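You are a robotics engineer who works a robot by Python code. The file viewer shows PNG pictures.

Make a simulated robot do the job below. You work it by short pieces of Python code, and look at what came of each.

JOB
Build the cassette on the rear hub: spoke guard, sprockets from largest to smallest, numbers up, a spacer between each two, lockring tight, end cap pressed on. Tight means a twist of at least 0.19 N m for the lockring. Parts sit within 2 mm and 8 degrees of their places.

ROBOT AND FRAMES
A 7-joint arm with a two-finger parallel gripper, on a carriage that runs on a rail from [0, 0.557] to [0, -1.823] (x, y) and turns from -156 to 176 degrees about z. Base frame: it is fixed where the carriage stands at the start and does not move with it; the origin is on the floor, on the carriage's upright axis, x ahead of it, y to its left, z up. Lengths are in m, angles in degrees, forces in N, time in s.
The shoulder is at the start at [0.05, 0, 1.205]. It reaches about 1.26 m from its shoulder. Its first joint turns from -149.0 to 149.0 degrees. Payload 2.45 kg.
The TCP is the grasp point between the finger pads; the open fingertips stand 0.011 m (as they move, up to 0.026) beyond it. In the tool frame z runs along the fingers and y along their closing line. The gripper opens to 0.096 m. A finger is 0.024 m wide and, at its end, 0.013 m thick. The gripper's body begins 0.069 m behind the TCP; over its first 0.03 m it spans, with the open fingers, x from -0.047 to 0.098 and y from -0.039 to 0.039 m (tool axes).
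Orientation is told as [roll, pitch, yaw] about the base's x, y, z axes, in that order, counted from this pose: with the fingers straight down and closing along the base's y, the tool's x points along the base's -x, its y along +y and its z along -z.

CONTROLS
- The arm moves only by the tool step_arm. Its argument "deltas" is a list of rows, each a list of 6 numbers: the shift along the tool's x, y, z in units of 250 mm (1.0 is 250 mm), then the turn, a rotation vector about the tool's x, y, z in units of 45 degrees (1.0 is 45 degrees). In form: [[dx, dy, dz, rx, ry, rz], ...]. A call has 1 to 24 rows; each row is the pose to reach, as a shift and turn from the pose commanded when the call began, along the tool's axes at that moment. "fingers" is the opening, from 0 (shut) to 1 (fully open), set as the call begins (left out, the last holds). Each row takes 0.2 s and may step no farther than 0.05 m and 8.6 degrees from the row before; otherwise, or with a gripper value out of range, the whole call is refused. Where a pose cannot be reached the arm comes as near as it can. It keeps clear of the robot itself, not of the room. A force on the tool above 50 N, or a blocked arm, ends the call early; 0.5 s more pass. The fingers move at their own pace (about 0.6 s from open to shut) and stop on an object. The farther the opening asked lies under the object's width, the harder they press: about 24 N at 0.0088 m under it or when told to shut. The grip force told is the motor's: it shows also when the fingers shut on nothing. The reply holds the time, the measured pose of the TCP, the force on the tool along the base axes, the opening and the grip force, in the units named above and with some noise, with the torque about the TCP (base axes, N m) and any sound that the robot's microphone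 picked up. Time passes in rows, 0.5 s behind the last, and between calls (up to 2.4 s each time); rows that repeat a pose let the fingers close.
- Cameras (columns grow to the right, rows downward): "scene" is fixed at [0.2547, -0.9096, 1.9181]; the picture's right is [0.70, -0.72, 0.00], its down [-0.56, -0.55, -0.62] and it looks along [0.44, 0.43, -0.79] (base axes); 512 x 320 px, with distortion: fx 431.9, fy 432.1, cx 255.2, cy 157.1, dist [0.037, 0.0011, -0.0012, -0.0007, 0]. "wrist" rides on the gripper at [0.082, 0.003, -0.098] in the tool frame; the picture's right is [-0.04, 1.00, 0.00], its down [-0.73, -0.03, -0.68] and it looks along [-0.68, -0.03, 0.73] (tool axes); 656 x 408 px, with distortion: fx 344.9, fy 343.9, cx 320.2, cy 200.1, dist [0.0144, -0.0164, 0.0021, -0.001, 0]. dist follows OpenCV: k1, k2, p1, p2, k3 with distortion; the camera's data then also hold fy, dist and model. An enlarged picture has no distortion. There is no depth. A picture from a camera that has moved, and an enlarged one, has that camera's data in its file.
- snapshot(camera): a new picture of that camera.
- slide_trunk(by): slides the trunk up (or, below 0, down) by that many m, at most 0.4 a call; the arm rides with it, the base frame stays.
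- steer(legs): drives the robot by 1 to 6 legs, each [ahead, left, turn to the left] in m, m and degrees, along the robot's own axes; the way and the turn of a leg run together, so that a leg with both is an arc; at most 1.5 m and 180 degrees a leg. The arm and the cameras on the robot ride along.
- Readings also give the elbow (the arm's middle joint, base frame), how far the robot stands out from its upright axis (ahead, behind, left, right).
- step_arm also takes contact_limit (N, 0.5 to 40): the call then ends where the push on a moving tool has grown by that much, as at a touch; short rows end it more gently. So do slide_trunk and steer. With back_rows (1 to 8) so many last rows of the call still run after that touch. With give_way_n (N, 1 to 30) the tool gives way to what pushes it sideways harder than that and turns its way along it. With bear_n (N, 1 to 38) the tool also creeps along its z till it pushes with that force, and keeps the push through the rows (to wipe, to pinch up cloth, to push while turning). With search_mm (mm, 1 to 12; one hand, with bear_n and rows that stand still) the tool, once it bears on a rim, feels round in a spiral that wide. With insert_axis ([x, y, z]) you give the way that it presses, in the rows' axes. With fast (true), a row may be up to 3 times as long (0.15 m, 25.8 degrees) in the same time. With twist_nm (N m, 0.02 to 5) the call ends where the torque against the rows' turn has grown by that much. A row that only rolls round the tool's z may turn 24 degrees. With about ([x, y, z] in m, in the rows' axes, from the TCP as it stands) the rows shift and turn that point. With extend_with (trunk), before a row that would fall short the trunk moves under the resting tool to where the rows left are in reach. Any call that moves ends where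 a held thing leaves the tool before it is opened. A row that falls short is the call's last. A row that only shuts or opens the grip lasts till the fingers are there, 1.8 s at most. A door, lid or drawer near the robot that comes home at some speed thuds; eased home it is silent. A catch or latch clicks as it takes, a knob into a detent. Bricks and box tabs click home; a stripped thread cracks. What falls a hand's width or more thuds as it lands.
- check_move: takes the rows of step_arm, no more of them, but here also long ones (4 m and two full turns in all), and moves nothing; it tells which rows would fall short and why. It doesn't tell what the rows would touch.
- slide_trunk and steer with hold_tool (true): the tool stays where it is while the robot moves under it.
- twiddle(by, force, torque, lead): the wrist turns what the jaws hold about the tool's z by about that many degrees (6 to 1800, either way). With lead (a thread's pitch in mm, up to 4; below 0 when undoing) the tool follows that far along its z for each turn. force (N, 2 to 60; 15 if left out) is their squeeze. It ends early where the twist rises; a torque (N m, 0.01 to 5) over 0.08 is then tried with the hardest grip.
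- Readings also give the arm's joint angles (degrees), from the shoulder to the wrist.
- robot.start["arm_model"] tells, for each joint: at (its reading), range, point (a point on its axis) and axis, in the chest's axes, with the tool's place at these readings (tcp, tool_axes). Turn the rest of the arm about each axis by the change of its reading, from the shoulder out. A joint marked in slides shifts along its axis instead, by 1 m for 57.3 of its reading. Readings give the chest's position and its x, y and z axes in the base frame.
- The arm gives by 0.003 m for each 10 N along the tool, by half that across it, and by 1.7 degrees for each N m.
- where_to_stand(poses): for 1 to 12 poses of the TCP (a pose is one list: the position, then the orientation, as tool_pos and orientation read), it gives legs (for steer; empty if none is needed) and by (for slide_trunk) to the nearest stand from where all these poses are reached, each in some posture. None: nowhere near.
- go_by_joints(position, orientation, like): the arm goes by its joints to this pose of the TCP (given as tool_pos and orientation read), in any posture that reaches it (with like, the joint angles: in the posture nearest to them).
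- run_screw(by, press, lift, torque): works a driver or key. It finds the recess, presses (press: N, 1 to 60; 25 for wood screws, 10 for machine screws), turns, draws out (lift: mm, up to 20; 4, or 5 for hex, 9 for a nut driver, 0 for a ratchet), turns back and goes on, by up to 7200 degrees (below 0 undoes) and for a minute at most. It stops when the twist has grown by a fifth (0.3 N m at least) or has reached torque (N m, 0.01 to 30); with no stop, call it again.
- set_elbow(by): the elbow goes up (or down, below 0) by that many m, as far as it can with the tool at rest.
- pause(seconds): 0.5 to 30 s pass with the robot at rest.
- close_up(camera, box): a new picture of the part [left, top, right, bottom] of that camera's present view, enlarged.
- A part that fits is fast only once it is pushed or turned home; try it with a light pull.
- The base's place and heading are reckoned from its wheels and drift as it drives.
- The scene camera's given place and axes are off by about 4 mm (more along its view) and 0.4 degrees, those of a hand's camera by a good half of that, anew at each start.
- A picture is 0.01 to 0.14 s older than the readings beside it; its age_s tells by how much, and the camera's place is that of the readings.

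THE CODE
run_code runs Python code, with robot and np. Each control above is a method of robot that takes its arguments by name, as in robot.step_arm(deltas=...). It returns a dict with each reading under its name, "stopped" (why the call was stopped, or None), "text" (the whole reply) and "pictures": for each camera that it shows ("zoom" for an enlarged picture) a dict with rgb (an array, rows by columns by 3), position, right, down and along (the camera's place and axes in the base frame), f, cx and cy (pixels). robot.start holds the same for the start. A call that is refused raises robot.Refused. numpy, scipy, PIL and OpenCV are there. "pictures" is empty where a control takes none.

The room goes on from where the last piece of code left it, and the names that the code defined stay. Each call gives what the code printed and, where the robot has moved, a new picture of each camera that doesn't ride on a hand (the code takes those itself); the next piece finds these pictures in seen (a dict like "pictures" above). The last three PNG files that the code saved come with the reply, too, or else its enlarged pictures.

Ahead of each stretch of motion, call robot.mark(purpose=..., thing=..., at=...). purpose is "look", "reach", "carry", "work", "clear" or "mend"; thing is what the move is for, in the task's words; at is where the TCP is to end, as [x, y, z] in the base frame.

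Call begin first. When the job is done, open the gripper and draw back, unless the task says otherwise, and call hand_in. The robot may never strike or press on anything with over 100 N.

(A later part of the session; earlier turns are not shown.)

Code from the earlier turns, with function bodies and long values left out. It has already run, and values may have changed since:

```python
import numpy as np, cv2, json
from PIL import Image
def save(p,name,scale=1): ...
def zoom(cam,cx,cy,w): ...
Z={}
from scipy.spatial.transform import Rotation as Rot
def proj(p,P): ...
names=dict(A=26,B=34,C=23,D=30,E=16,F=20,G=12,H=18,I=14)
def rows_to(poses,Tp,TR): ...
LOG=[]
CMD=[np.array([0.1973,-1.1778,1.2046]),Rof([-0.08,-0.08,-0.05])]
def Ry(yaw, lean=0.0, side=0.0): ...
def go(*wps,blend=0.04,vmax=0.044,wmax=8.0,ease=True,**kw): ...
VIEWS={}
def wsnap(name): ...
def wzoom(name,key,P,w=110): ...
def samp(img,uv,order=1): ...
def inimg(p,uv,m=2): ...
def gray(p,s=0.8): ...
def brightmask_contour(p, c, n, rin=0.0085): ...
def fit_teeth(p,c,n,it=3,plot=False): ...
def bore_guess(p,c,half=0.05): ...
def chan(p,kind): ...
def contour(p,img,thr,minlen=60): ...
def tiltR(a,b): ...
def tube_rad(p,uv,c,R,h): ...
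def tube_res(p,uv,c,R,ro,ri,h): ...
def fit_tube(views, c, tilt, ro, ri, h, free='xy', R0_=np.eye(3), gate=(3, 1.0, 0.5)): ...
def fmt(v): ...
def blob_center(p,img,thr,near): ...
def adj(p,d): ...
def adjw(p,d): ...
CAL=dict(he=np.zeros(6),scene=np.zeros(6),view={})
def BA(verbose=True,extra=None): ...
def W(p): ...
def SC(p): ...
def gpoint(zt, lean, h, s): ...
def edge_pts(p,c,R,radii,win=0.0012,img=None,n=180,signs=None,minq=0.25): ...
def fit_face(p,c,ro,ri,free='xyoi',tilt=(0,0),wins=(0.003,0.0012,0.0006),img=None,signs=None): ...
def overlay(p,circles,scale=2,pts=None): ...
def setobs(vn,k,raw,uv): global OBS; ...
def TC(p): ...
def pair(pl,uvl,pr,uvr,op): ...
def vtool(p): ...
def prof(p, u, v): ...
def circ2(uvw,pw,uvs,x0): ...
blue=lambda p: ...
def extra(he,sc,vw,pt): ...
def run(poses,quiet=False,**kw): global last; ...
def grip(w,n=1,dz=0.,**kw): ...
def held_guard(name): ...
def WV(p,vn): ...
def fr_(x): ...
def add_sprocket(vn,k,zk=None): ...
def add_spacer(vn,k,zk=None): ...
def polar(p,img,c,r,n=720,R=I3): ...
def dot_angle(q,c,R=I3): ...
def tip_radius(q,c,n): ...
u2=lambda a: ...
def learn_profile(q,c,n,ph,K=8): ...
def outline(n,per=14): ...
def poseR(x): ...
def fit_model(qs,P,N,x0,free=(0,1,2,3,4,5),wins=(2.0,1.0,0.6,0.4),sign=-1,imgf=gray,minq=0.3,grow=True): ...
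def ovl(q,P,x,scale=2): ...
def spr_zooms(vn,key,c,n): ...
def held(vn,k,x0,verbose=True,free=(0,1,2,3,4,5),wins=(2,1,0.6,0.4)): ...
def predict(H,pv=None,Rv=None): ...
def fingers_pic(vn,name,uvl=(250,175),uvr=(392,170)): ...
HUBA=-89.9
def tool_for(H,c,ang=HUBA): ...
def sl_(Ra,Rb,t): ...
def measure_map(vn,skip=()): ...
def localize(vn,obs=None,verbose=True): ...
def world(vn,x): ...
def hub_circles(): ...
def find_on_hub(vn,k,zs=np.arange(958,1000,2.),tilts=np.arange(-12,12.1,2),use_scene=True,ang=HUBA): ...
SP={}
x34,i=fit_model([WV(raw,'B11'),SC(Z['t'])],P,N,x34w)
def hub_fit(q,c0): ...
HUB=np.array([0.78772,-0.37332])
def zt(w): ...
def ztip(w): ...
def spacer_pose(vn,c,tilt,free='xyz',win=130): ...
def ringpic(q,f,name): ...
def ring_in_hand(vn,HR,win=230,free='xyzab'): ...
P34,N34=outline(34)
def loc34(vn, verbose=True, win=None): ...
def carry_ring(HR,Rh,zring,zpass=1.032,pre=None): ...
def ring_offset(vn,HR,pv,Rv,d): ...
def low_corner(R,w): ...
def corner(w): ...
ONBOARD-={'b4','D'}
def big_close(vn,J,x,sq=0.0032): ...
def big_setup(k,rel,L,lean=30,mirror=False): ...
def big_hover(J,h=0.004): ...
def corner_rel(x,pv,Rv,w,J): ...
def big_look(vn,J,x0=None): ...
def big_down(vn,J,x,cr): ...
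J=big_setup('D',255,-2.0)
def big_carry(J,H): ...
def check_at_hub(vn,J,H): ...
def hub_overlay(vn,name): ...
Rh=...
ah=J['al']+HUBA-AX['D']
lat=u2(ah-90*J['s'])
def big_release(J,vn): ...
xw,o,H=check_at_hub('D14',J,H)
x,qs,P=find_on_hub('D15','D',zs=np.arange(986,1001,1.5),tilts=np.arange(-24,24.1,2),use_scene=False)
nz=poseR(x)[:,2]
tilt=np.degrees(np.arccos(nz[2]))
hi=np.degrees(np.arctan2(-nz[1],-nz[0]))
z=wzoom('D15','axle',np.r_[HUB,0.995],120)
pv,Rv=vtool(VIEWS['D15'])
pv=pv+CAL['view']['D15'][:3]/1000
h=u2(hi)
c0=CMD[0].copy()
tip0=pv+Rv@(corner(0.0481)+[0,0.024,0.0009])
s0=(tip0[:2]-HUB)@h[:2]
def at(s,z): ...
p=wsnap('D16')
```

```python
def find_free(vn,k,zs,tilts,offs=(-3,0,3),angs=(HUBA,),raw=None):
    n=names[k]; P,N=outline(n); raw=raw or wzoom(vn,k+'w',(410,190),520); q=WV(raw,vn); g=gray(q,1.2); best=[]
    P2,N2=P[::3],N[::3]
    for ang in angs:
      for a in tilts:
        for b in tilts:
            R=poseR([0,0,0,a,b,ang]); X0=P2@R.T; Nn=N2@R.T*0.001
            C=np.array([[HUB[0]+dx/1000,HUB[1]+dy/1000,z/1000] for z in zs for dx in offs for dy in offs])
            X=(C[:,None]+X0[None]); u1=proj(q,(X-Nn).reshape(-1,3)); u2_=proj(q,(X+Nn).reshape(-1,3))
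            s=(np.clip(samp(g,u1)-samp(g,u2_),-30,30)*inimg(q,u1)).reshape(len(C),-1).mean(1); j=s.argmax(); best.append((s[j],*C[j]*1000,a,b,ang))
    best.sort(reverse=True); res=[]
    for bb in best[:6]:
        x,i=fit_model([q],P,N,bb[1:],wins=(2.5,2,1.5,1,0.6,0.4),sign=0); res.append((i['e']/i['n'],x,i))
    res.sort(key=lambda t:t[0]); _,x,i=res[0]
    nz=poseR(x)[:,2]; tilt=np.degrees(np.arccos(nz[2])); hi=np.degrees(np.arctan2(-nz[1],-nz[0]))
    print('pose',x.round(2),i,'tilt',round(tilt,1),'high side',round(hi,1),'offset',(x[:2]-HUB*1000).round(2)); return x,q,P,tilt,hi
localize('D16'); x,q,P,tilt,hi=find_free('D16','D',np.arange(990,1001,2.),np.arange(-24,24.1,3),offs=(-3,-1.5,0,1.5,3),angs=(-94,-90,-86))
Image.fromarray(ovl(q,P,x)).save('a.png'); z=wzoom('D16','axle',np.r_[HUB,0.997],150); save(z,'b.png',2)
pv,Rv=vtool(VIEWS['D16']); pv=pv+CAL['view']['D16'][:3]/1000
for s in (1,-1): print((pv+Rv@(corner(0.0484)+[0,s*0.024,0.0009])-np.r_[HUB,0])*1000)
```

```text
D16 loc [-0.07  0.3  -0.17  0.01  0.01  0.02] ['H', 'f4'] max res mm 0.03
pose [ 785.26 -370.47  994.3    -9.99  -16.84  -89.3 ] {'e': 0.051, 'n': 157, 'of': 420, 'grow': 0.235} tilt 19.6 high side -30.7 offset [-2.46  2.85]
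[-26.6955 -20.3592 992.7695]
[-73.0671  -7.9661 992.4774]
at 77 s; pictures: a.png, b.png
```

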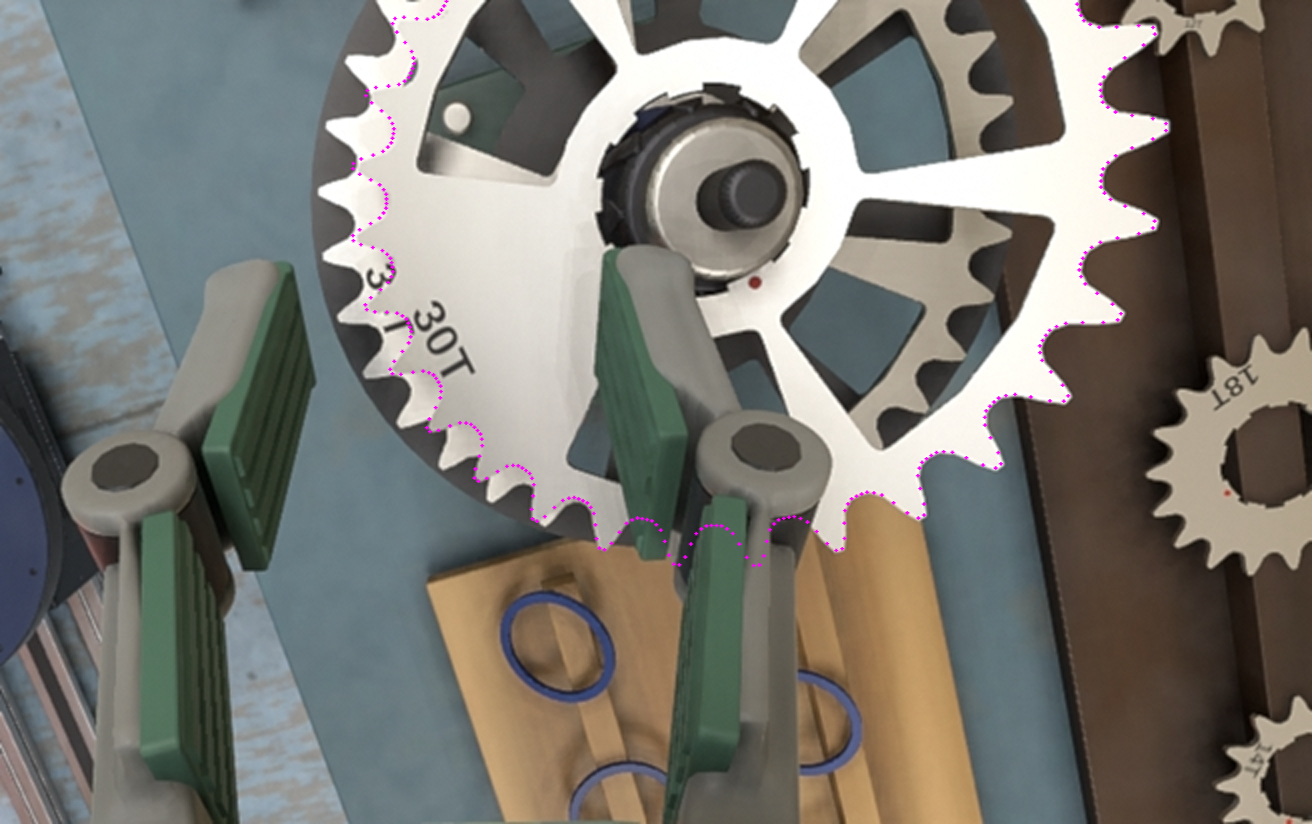

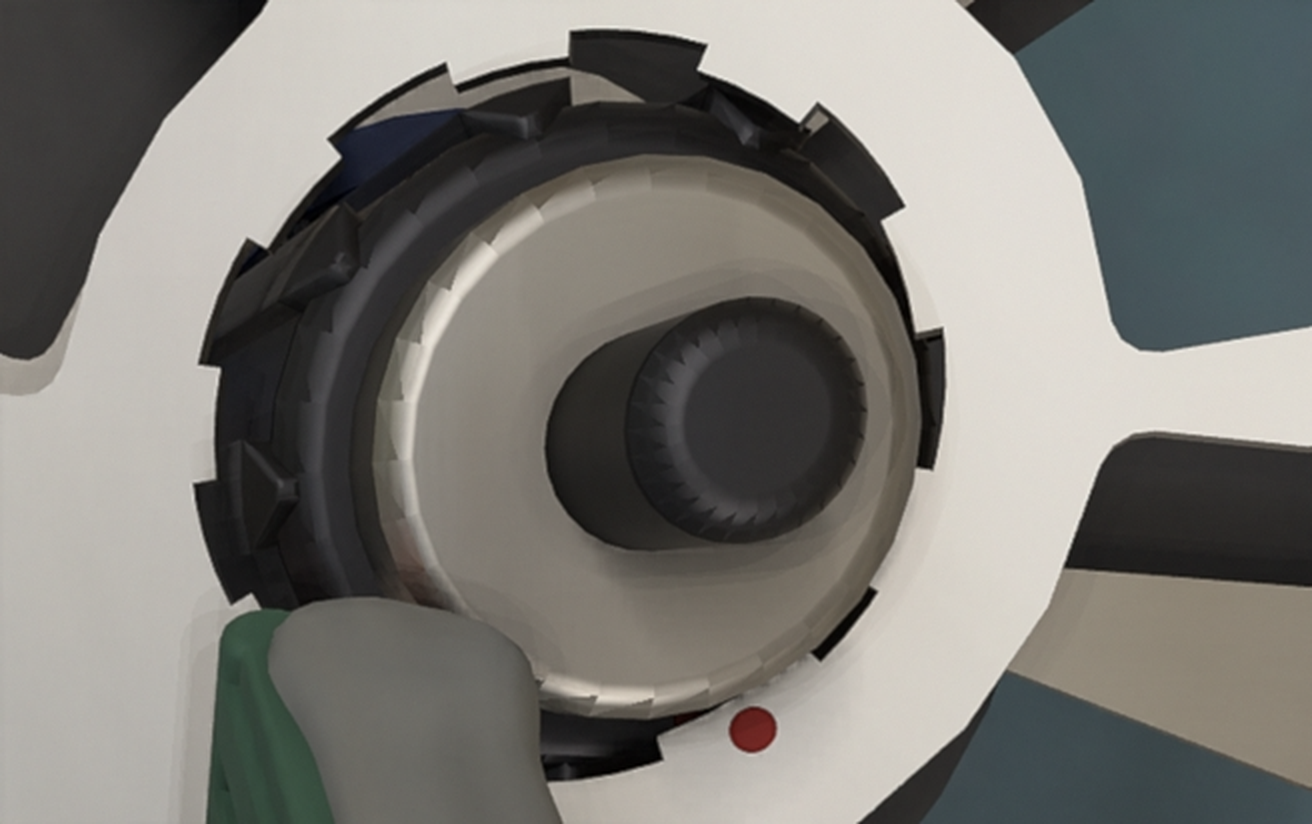

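```python
Rv_=Ry(-139); c0=CMD[0].copy(); tp=np.r_[HUB+u2(131)[:2]*0.002,1.013+ztip(0.044)]
robot.mark(purpose='mend',thing='30T sprocket',at=(tp-[0,0,0.017]).tolist())
wps=[(c0+[0,0,0.028],Rh),(np.r_[(c0[:2]+tp[:2])/2,1.052],sl_(Rh,Rv_,0.6)),(tp+[0,0,0.014],Rv_),(tp,Rv_)]
r=go(*wps,blend=[0.008,0.02,0.008],vmax=0.02,fingers=0.044/0.096)
p=wsnap('D17'); save(p,'a.png',2); localize('D17')
x,q,P,tilt,hi=find_free('D17','D',np.arange(988,999,2.),np.arange(-27,27.1,3),offs=(-3,-1.5,0,1.5,3),angs=(-94,-90,-86),raw=wzoom('D17','Dw',(328,150),480))
Image.fromarray(ovl(q,P,x)).save('b.png')
```

```text
stopped: None | clock: 79.2 | tool_pos: [0.7868, -0.3722, 1.0362] | orientation: [-0.1, -0.1, -139.1] | wrist_force: [-0.8, -0.4, -0.8] | moment: [-0.02, -0.01, -0.02] | opening: 0.0444 | grip_force: 0.1
   meas-cmd mm [ 0.4 -0.4 -1.9] deg [ 0.01  0.14 -0.1 ]
numpy/_core/fromnumeric.py:3860: RuntimeWarning: Mean of empty slice.
  return _methods._mean(a, axis=axis, dtype=dtype,
numpy/_core/_methods.py:144: RuntimeWarning: invalid value encountered in scalar divide
  ret = ret.dtype.type(ret / rcount)
D17 loc [ 0.04  0.27 -0.4   0.04 -0.    0.  ] ['b1', 'b2', 'b3', 'f1', 'f2'] max res mm 0.09
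pose [ 785.52 -370.8   992.94  -10.94  -17.67  -89.46] {'e': 0.069, 'n': 221, 'of': 420, 'grow': 0.172} tilt 20.8 high side -31.8 offset [-2.2   2.52]
at 79 s; pictures: scene, a.png, b.png
```

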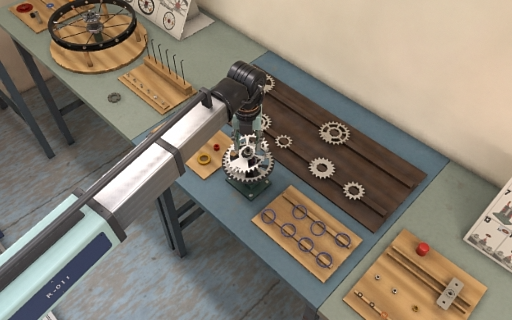

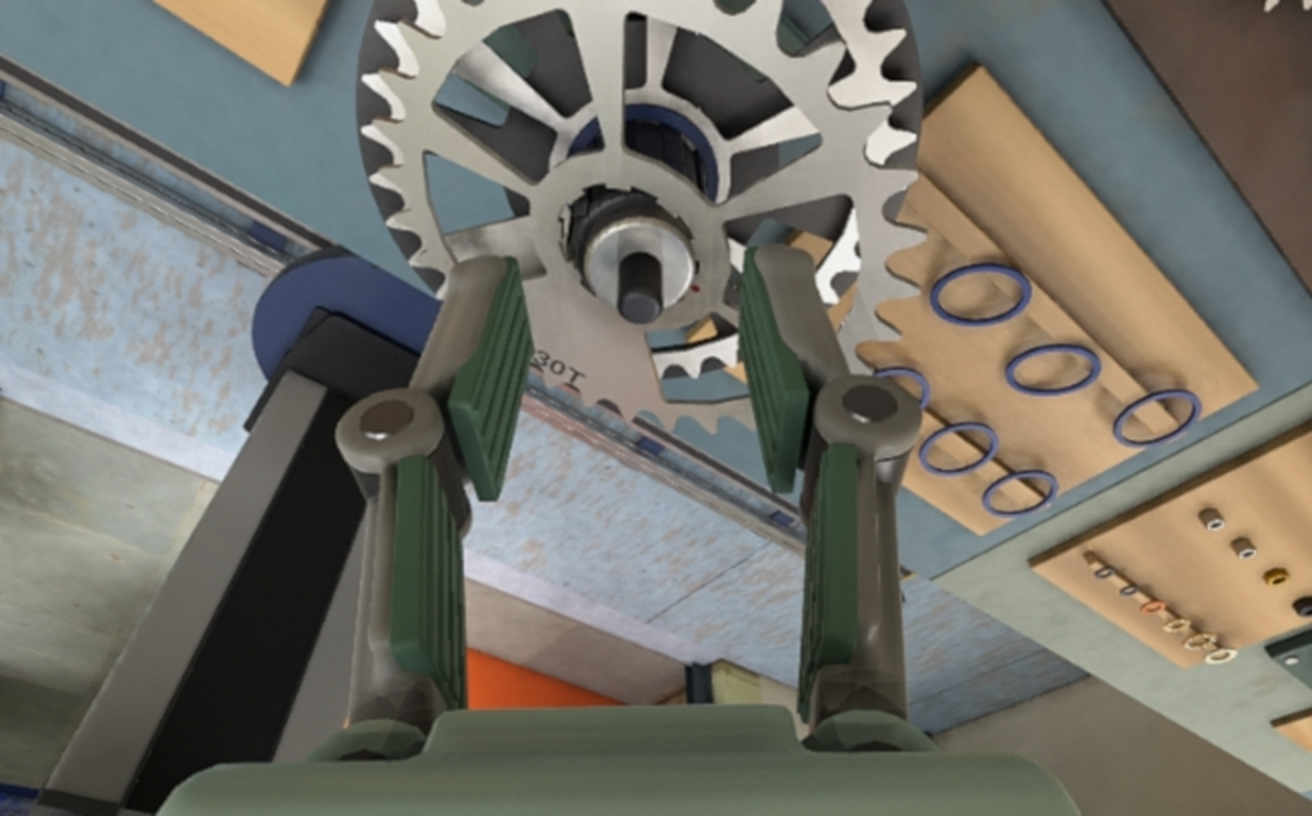

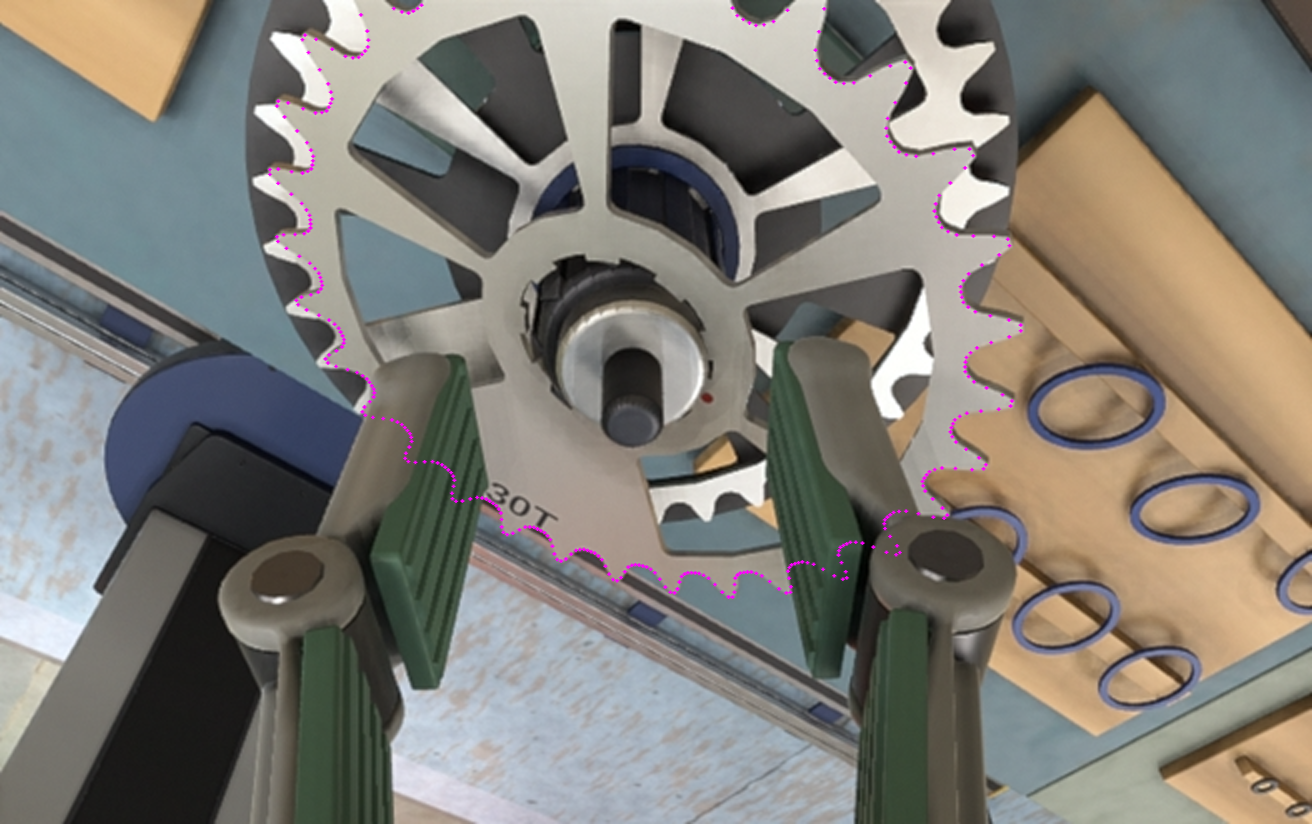

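```python
pv,Rv=vtool(VIEWS['D17']); pv=pv+CAL['view']['D17'][:3]/1000; ztp=pv[2]-ztip(0.0444); print(ztp)
c0=CMD[0].copy(); h=u2(-42)
r=go((c0+[0,0,1.0075-ztp],Rv_),(c0+h*0.0016+[0,0,1.001-ztp],Rv_),(c0+h*0.0024+[0,0,0.9962-ztp],Rv_),(c0+h*0.0026+[0,0,0.9950-ztp],Rv_),blend=0.001,vmax=0.002,ease=False,contact_limit=4)
p=wsnap('D18'); localize('D18')
x,q,P,tilt,hi=find_free('D18','D',np.r_[961.5,np.arange(990,999,2.)],np.arange(-9,9.1,3),offs=(-3,-1.5,0,1.5,3),angs=(-94,-90,-86),raw=wzoom('D18','Dw',(328,150),520))
Image.fromarray(ovl(q,P,x)).save('b.png')
```

```text
1.0123291773709375
stopped: None | clock: 81.5 | tool_pos: [0.7891, -0.3725, 1.0207] | orientation: [-0.1, -0.1, -139.0] | wrist_force: [-0.8, 0.7, 0.2] | moment: [-0.08, 0.0, 0.07] | opening: 0.0444 | grip_force: 0.1
   meas-cmd mm [ 0.8  1.1 -0.1] deg [ 0.01  0.14 -0.  ]
D18 loc [-0.22 -0.37  0.25 -0.01 -0.   -0.02] ['b1', 'b2', 'b3', 'f1', 'f2'] max res mm 0.06
pose [ 786.39 -370.53  995.86   -0.89   -0.09  -89.88] {'e': 0.063, 'n': 238, 'of': 420, 'grow': 0.203} tilt 0.9 high side -84.2 offset [-1.33  2.79]
at 81 s; pictures: scene, b.png
```

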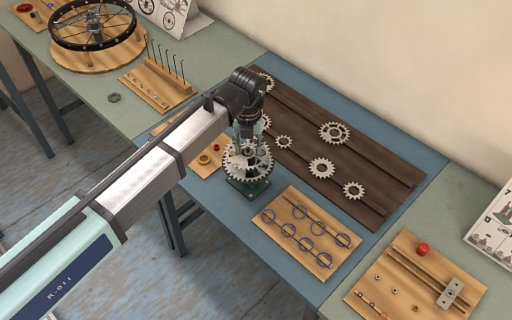

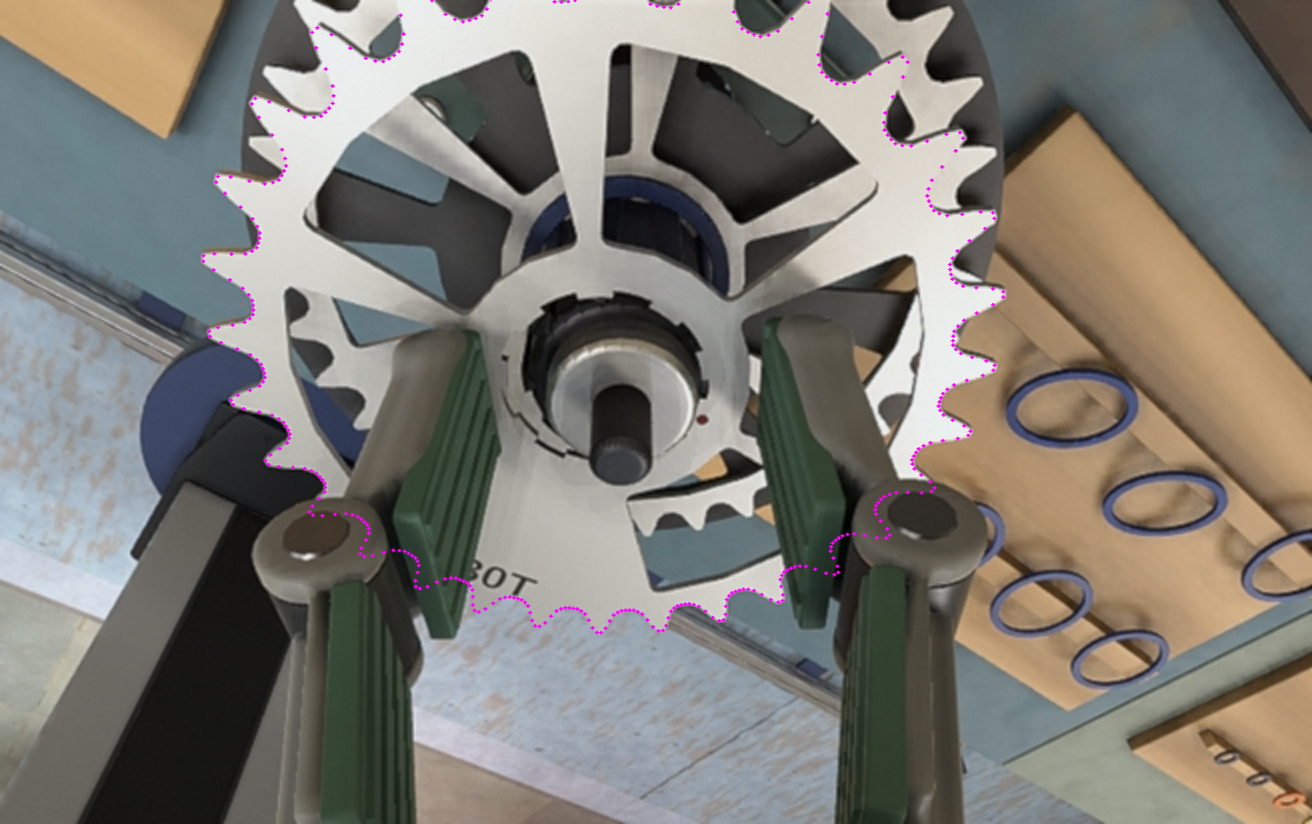

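```python
o=x[:2]-HUB*1000; c0=CMD[0].copy(); dv=np.r_[-o,0]/1000
r=go((c0+dv*0.15+[0,0,-0.0008],Rv_),(c0+dv*1.3+[0,0,-0.0012],Rv_),blend=0.0003,vmax=0.0008,ease=False,contact_limit=7)
p=wsnap('D19'); localize('D19')
x,q,P,tilt,hi=find_free('D19','D',np.r_[961.5,np.arange(990,999,2.)],np.arange(-9,9.1,3),offs=(-1.5,0,1.5),angs=(-94,-90,-86),raw=wzoom('D19','Dw',(328,150),520))
Image.fromarray(ovl(q,P,x)).save('b.png')
```

```text
stopped: None | clock: 82.9 | tool_pos: [0.7919, -0.3755, 1.0189] | orientation: [-0.1, -0.1, -139.0] | wrist_force: [-1.1, 0.9, 1.8] | moment: [-0.01, 0.04, -0.06] | opening: 0.0444 | grip_force: 0.1
   meas-cmd mm [ 1.8  1.7 -0.7] deg [ 0.01  0.14 -0.  ]
D19 loc [-0.66  0.75 -0.81  0.06  0.   -0.06] ['b1', 'b2', 'b3', 'f1', 'f2'] max res mm 0.05
pose [ 787.55 -373.6   994.95   -0.19    0.26  -89.84] {'e': 0.056, 'n': 237, 'of': 420, 'grow': 0.228} tilt 0.3 high side -145.0 offset [-0.17 -0.28]
at 83 s; pictures: scene, b.png
```

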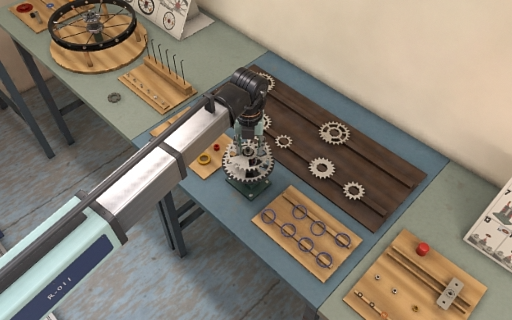

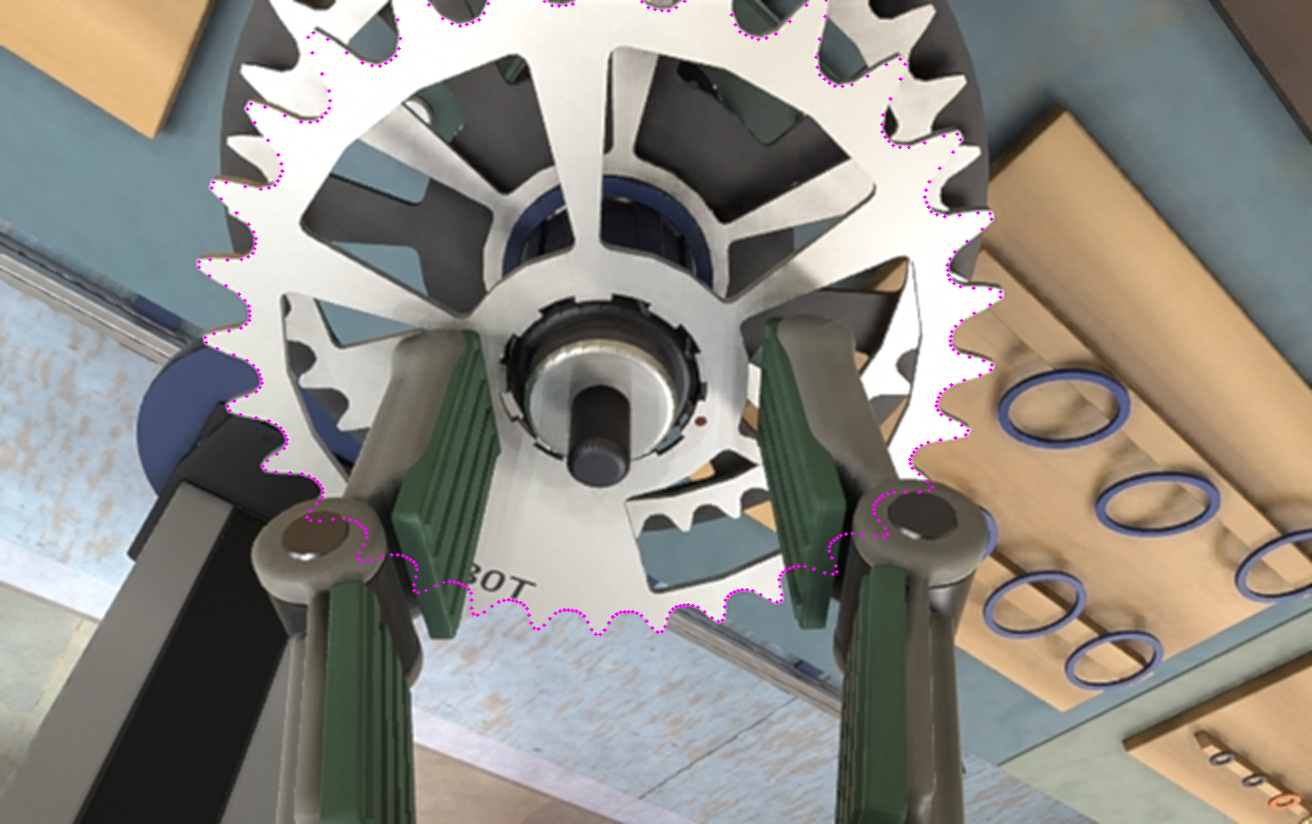

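```python
c0=CMD[0].copy(); bk=-dv/np.linalg.norm(dv)
r=go((c0+bk*0.0007+[0,0,-0.001],Rv_),(c0+bk*0.0009+[0,0,-0.005],Rv_),blend=0.0003,vmax=0.0015,ease=False,contact_limit=7)
p=wsnap('D20'); localize('D20')
x,q,P,tilt,hi=find_free('D20','D',np.r_[960,961.5,963,np.arange(984,999,2.)],np.arange(-9,9.1,3),offs=(-0.5,0.5),angs=(-90,),raw=wzoom('D20','Dw',(328,150),520))
Image.fromarray(ovl(q,P,x)).save('b.png')
```

```text
stopped: stopped in row 4: the force on the tool changed by as much as was asked; the commanded pose now lies on the row's line, as far along as the tool got | clock: 84.3 | tool_pos: [0.7915, -0.3749, 1.0205] | orientation: [0.0, 0.0, -139.1] | wrist_force: [-0.7, 1.2, 3.3] | moment: [-0.02, 0.02, 0.0] | opening: 0.0341 | grip_force: 0.2
   meas-cmd mm [1.7 1.7 0. ] deg [ 0.   0.  -0.1]
D20 loc [-0.31  0.17 -0.21  0.02  0.   -0.01] ['b1', 'b2', 'b3', 'f1', 'f2'] max res mm 0.04
pose [ 787.64 -373.46  995.24   -0.12    0.04  -90.15] {'e': 0.061, 'n': 237, 'of': 420, 'grow': 0.179} tilt 0.1 high side -110.1 offset [-0.08 -0.14]
at 84 s; pictures: scene, b.png
```

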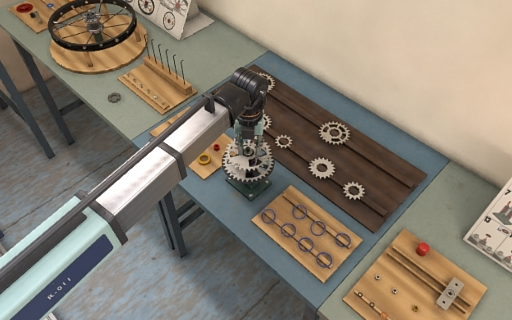

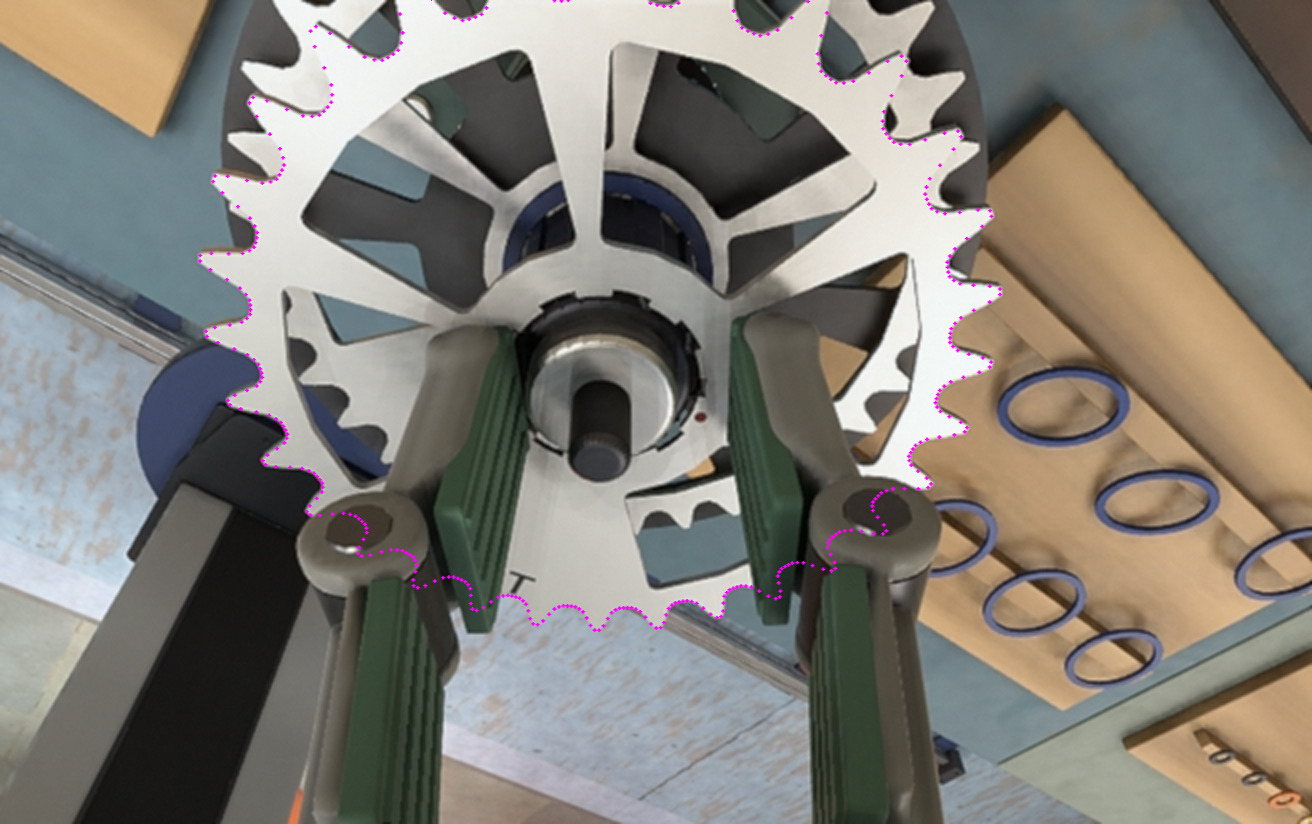

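```python
z=wzoom('D20','axle',np.r_[HUB,0.995],130); save(z,'a.png',2)
Z['t']=zoom('scene',249,153,30); save(Z['t'],'b.png',2.5)
print(LOG[-1]['r']['text'])
Z['t2']=zoom('scene',250,158,96); ps=SC(Z['t2']); P,N=outline(30)
xs,i=fit_model([ps,q],P,N,x,sign=0); print(xs,i,xs[:2]-HUB*1000)
xx,i=fit_model([ps],P34,N34,x34,free=(0,1,5)); print(xx,i)
Image.fromarray(ovl(ps,P,xs)).save('c.png')
```

```text
clock: 84.3
tool_pos: [0.7915, -0.3749, 1.0205]
orientation: [0.0, 0.0, -139.1]
wrist_force: [-0.7, 1.2, 3.3]
moment: [-0.02, 0.02, 0.0]
opening: 0.0341
grip_force: 0.2
joint angles: [-6.3, 92.4, 8.7, 7.7, -0.1, -92.4, 145.3]
elbow: [0.6907, -0.3881, 1.2325]
joints allow a turn about the tool's z of: [20.0, -310.0]
trunk travel left (down, up): [-0.71, 0.0]
robot x, y, heading: [-0.0039, -0.4557, 0.2]
stands out: [0.882, 0.267, 1.224, 1.576]
chest position: [0.0003, -0.4555, 1.2048]
chest axes: [[1.0, 0.0001, 0.0002], [-0.0001, 1.0, 0.0], [-0.0002, 0.0, 1.0]]
stopped in row 4: the force on the tool changed by as much as was asked; the commanded pose now lies on the row's line, as far along as the tool got
[ 787.7481 -373.3312  995.4983   -0.1548   -0.0881  -90.1126] {'e': 0.101, 'n': 562, 'of': 840, 'grow': 0.135} [ 0.0281 -0.0112]
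[ 787.4337 -373.2365  957.3205   -0.0573    0.0155  -89.3546] {'e': 0.052, 'n': 369, 'of': 476, 'grow': 0.257}
at 84 s; pictures: a.png, b.png, c.png
```

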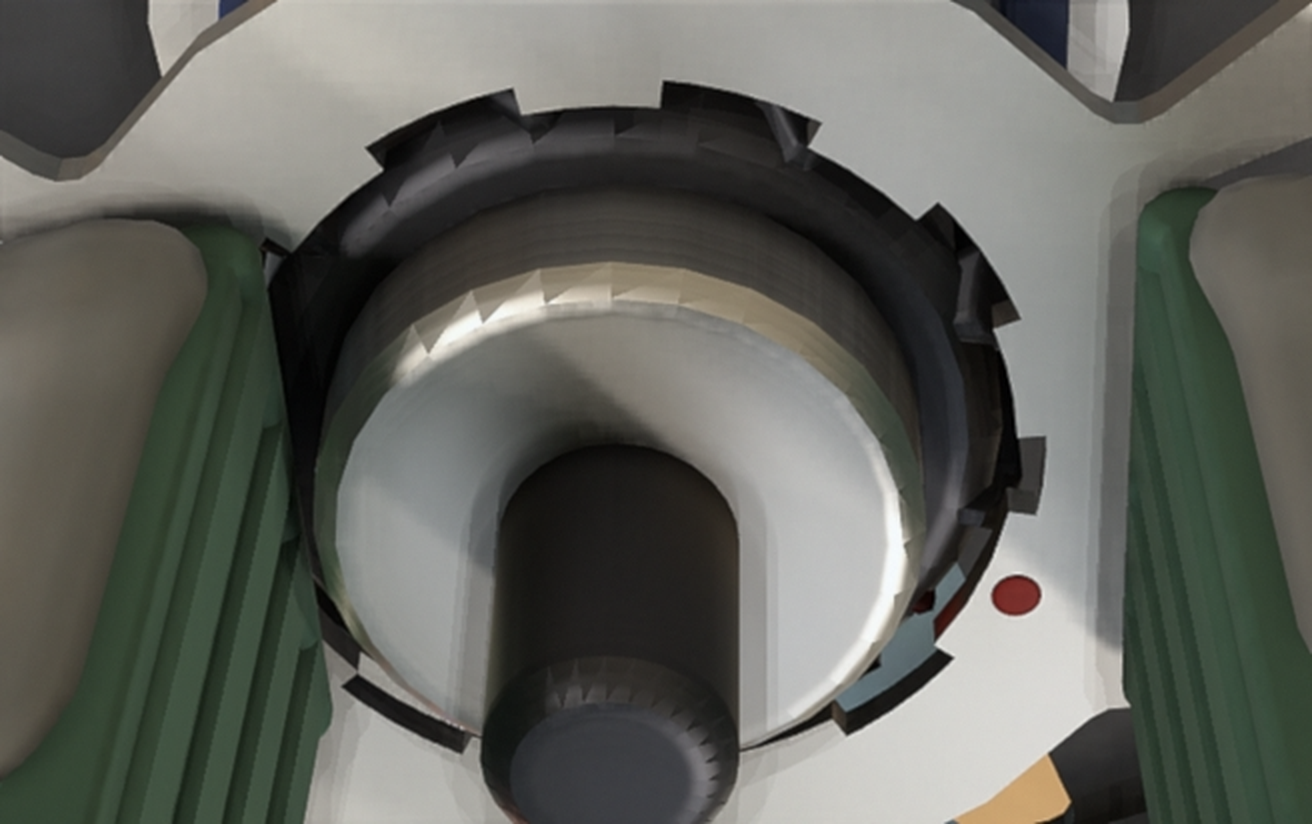

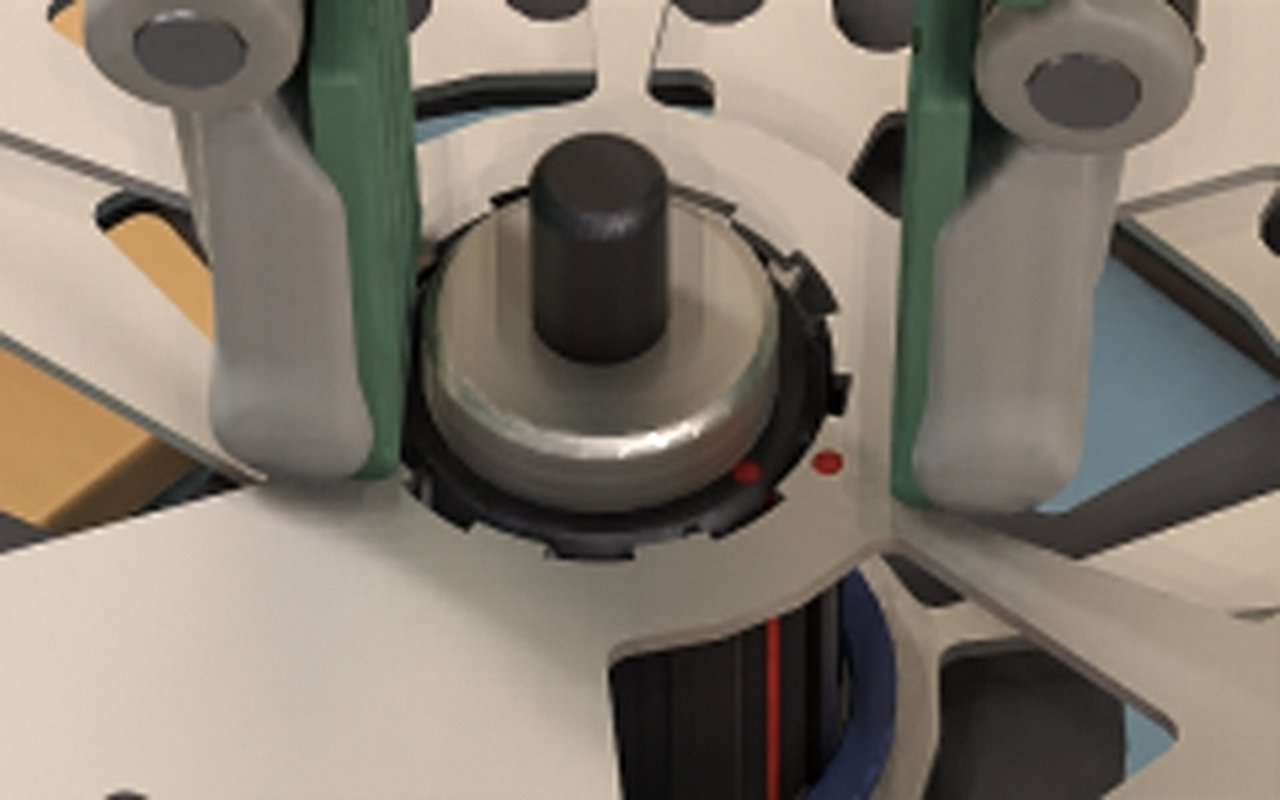

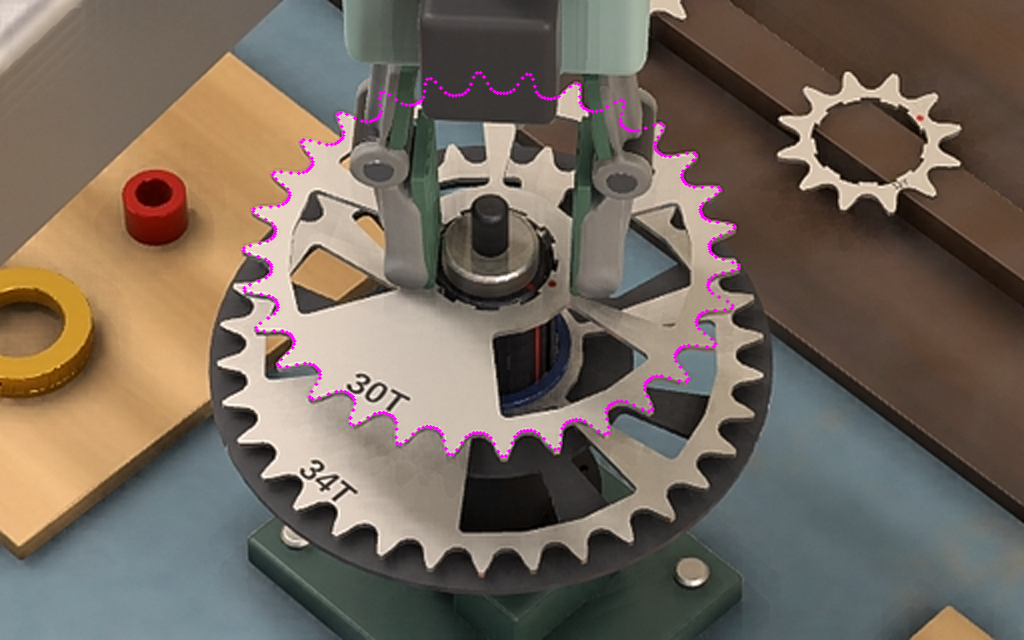

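```python
print('dot',dot_angle(WV(VIEWS['D20']['zooms']['axle'],'D20'),xs[:3]/1000,poseR([0,0,0,xs[3],xs[4],0])))
pv,Rv=vtool(VIEWS['D20']); pv=pv+CAL['view']['D20'][:3]/1000; arm=np.r_[pv[:2]-HUB,0]; print(arm*1000)
c0=CMD[0].copy()+np.array([-0.0002,0.0004,0]); R0_=CMD[1].copy(); rows=[]
for a in np.arange(-2,-14.1,-2):
    Rz=Rot.from_euler('z',a,degrees=True).as_matrix(); rows.append((c0-arm+Rz@arm,Rz@R0_))
r=run(rows)
p=wsnap('D21'); save(p,'a.png',2); Z['t']=zoom('scene',250,158,86); save(Z['t'],'b.png',2)
```

```text
dot (np.float64(-75.06619309191329), np.float64(17.87964531253254), np.float64(44.041895473439645))
[ 2.4031 -2.9763  0.    ]
stopped: None | clock: 86.3 | tool_pos: [0.7899, -0.3749, 1.0187] | orientation: [0.2, 0.0, -153.0] | wrist_force: [-0.9, 0.4, 0.8] | moment: [-0.02, -0.02, 0.01] | opening: 0.044 | grip_force: 0.0
   meas-cmd mm [ 1.1  1.8 -1.8] deg [-0.18 -0.09  0.  ]
at 86 s; pictures: scene, a.png, b.png
```

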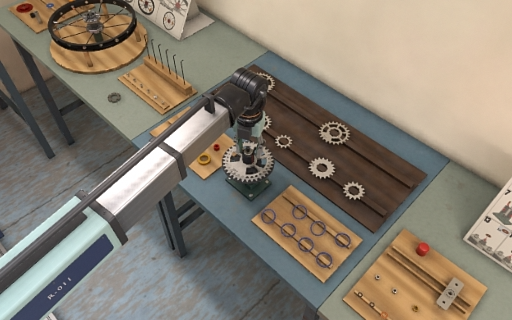

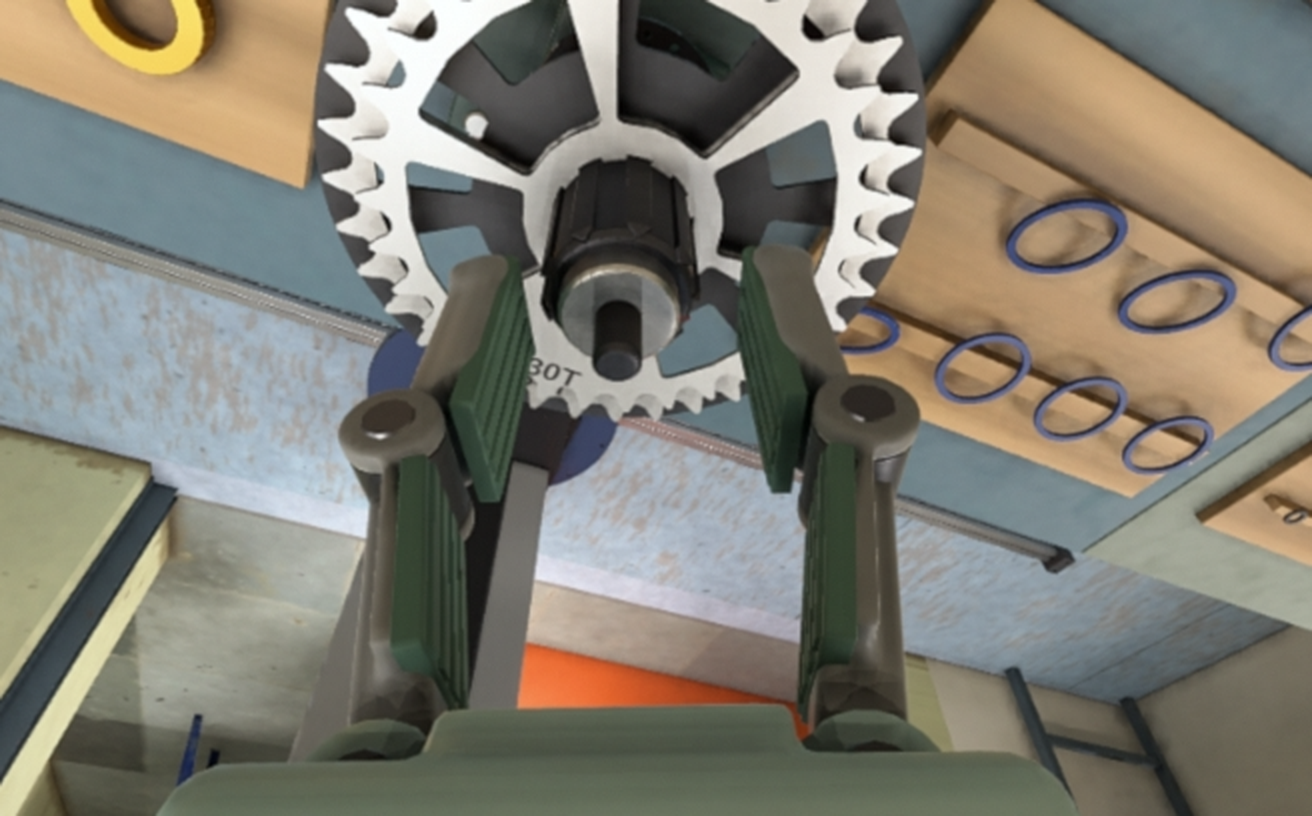

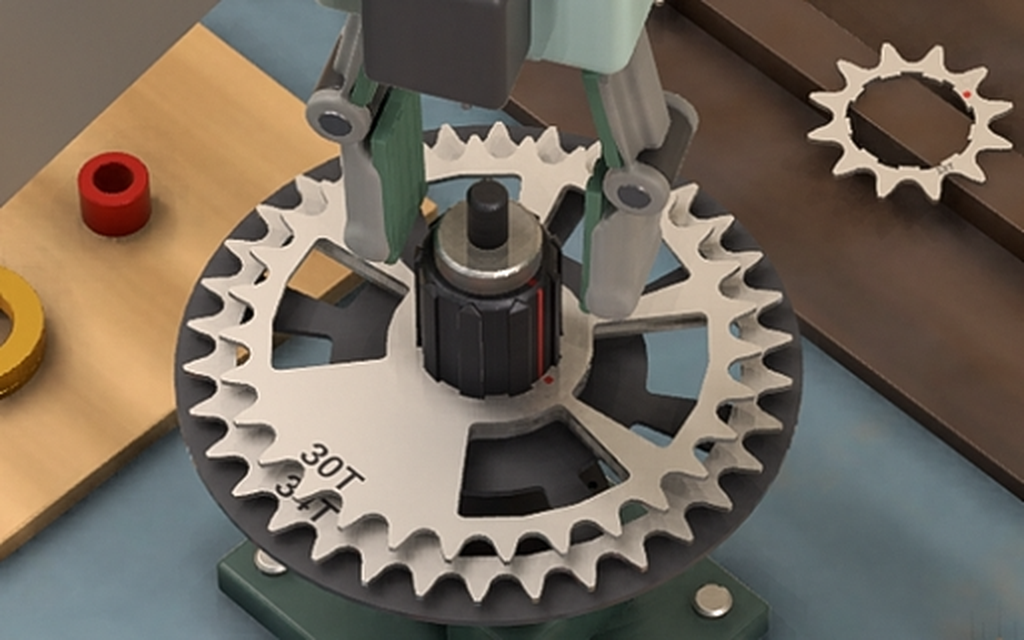

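```python
STACK={34:x34}
def seat_check(k,zexp,vn=None):
    n=names[k]; P,N=outline(n); Z['t']=zoom('scene',249,160,70); qs=[SC(Z['t'])]
    if vn: qs.append(WV(spr_zooms(vn,k+'s',np.r_[HUB,zexp/1000],n),vn))
    x,i=fit_model(qs,P,N,np.r_[HUB*1000,zexp,0,0,-89.6],wins=(1.5,1,0.6,0.4),sign=0,free=(0,1,2,3,4,5) if vn else (2,3,4,5))
    print('seat',n,x.round(2),i,'dot',np.round(dot_angle(qs[0],x[:3]/1000),1)); STACK[n]=x; return x
localize('D21'); seat_check('D',961.6,'D21')
ONBOARD-={'b3'}
def ring_frame(k): 
    f=SP[k]; return f['c'],tiltR(f['a'],f['b'])[:,2],(f['a'],f['b'])
k='b3'; c,nz,ab=ring_frame(k); Rs=Ry(0); G=np.array([-0.0062,0,ztip(0.042)-0.0045]); tgt=c-0.001*nz-Rs@G; print(tgt)
robot.mark(purpose='reach',thing='spacer',at=tgt.tolist())
c0=CMD[0].copy(); R0_=CMD[1].copy()
wps=[(c0+[0,0,0.04],Ry(-147)),([0.797,-0.48,1.055],Ry(-85)),([tgt[0],tgt[1],0.97],Ry(-18)),(tgt+[0,0,0.035],Rs),(tgt+[0,0,0.012],Rs)]
print(robot.check_move(deltas=rows_to(wps,*CMD))['text'])
r=go(*wps,blend=[0.012,0.05,0.04,0.015],fingers=0.051/0.096)
p=wsnap('s2a'); pv,Rv=vtool(p); f,q,uv=spacer_pose('s2a',c,ab,'xyz',250); print(fmt(f),(pv-CMD[0])*1000,(f['c']-c)*1000); ringpic(q,f,'a.png')
```

```text
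D21 loc [-0.39  0.07 -0.41  0.02 -0.   -0.03] ['b2', 'b3', 'f1', 'f2', 'f3'] max res mm 0.05
seat 30 [ 787.72 -373.38  961.67    0.03    0.02  -89.62] {'e': 0.067, 'n': 464, 'of': 840, 'grow': 0.166} dot [-85.1  17.2  44.9]
[ 0.8023 -0.5568  0.8881]
every row is in reach
stopped: None | clock: 91.3 | tool_pos: [0.8019, -0.556, 0.8991] | orientation: [0.0, 0.0, -0.1] | wrist_force: [-0.9, 0.6, 0.1] | moment: [0.05, -0.02, -0.01] | opening: 0.051 | grip_force: 0.0
   meas-cmd mm [-0.4  0.8 -1. ] deg [ 0.   0.  -0.1]
x=767.59 y=-560.57 z=921.92 a=-0.07 b=-20.49 o=20.87 i=17.67 h=1.95 e=0.13 n=112 [-0.1756  0.7715 -1.7681] [-40.5309  -3.805   53.7407]
at 91 s; pictures: scene, a.png
```

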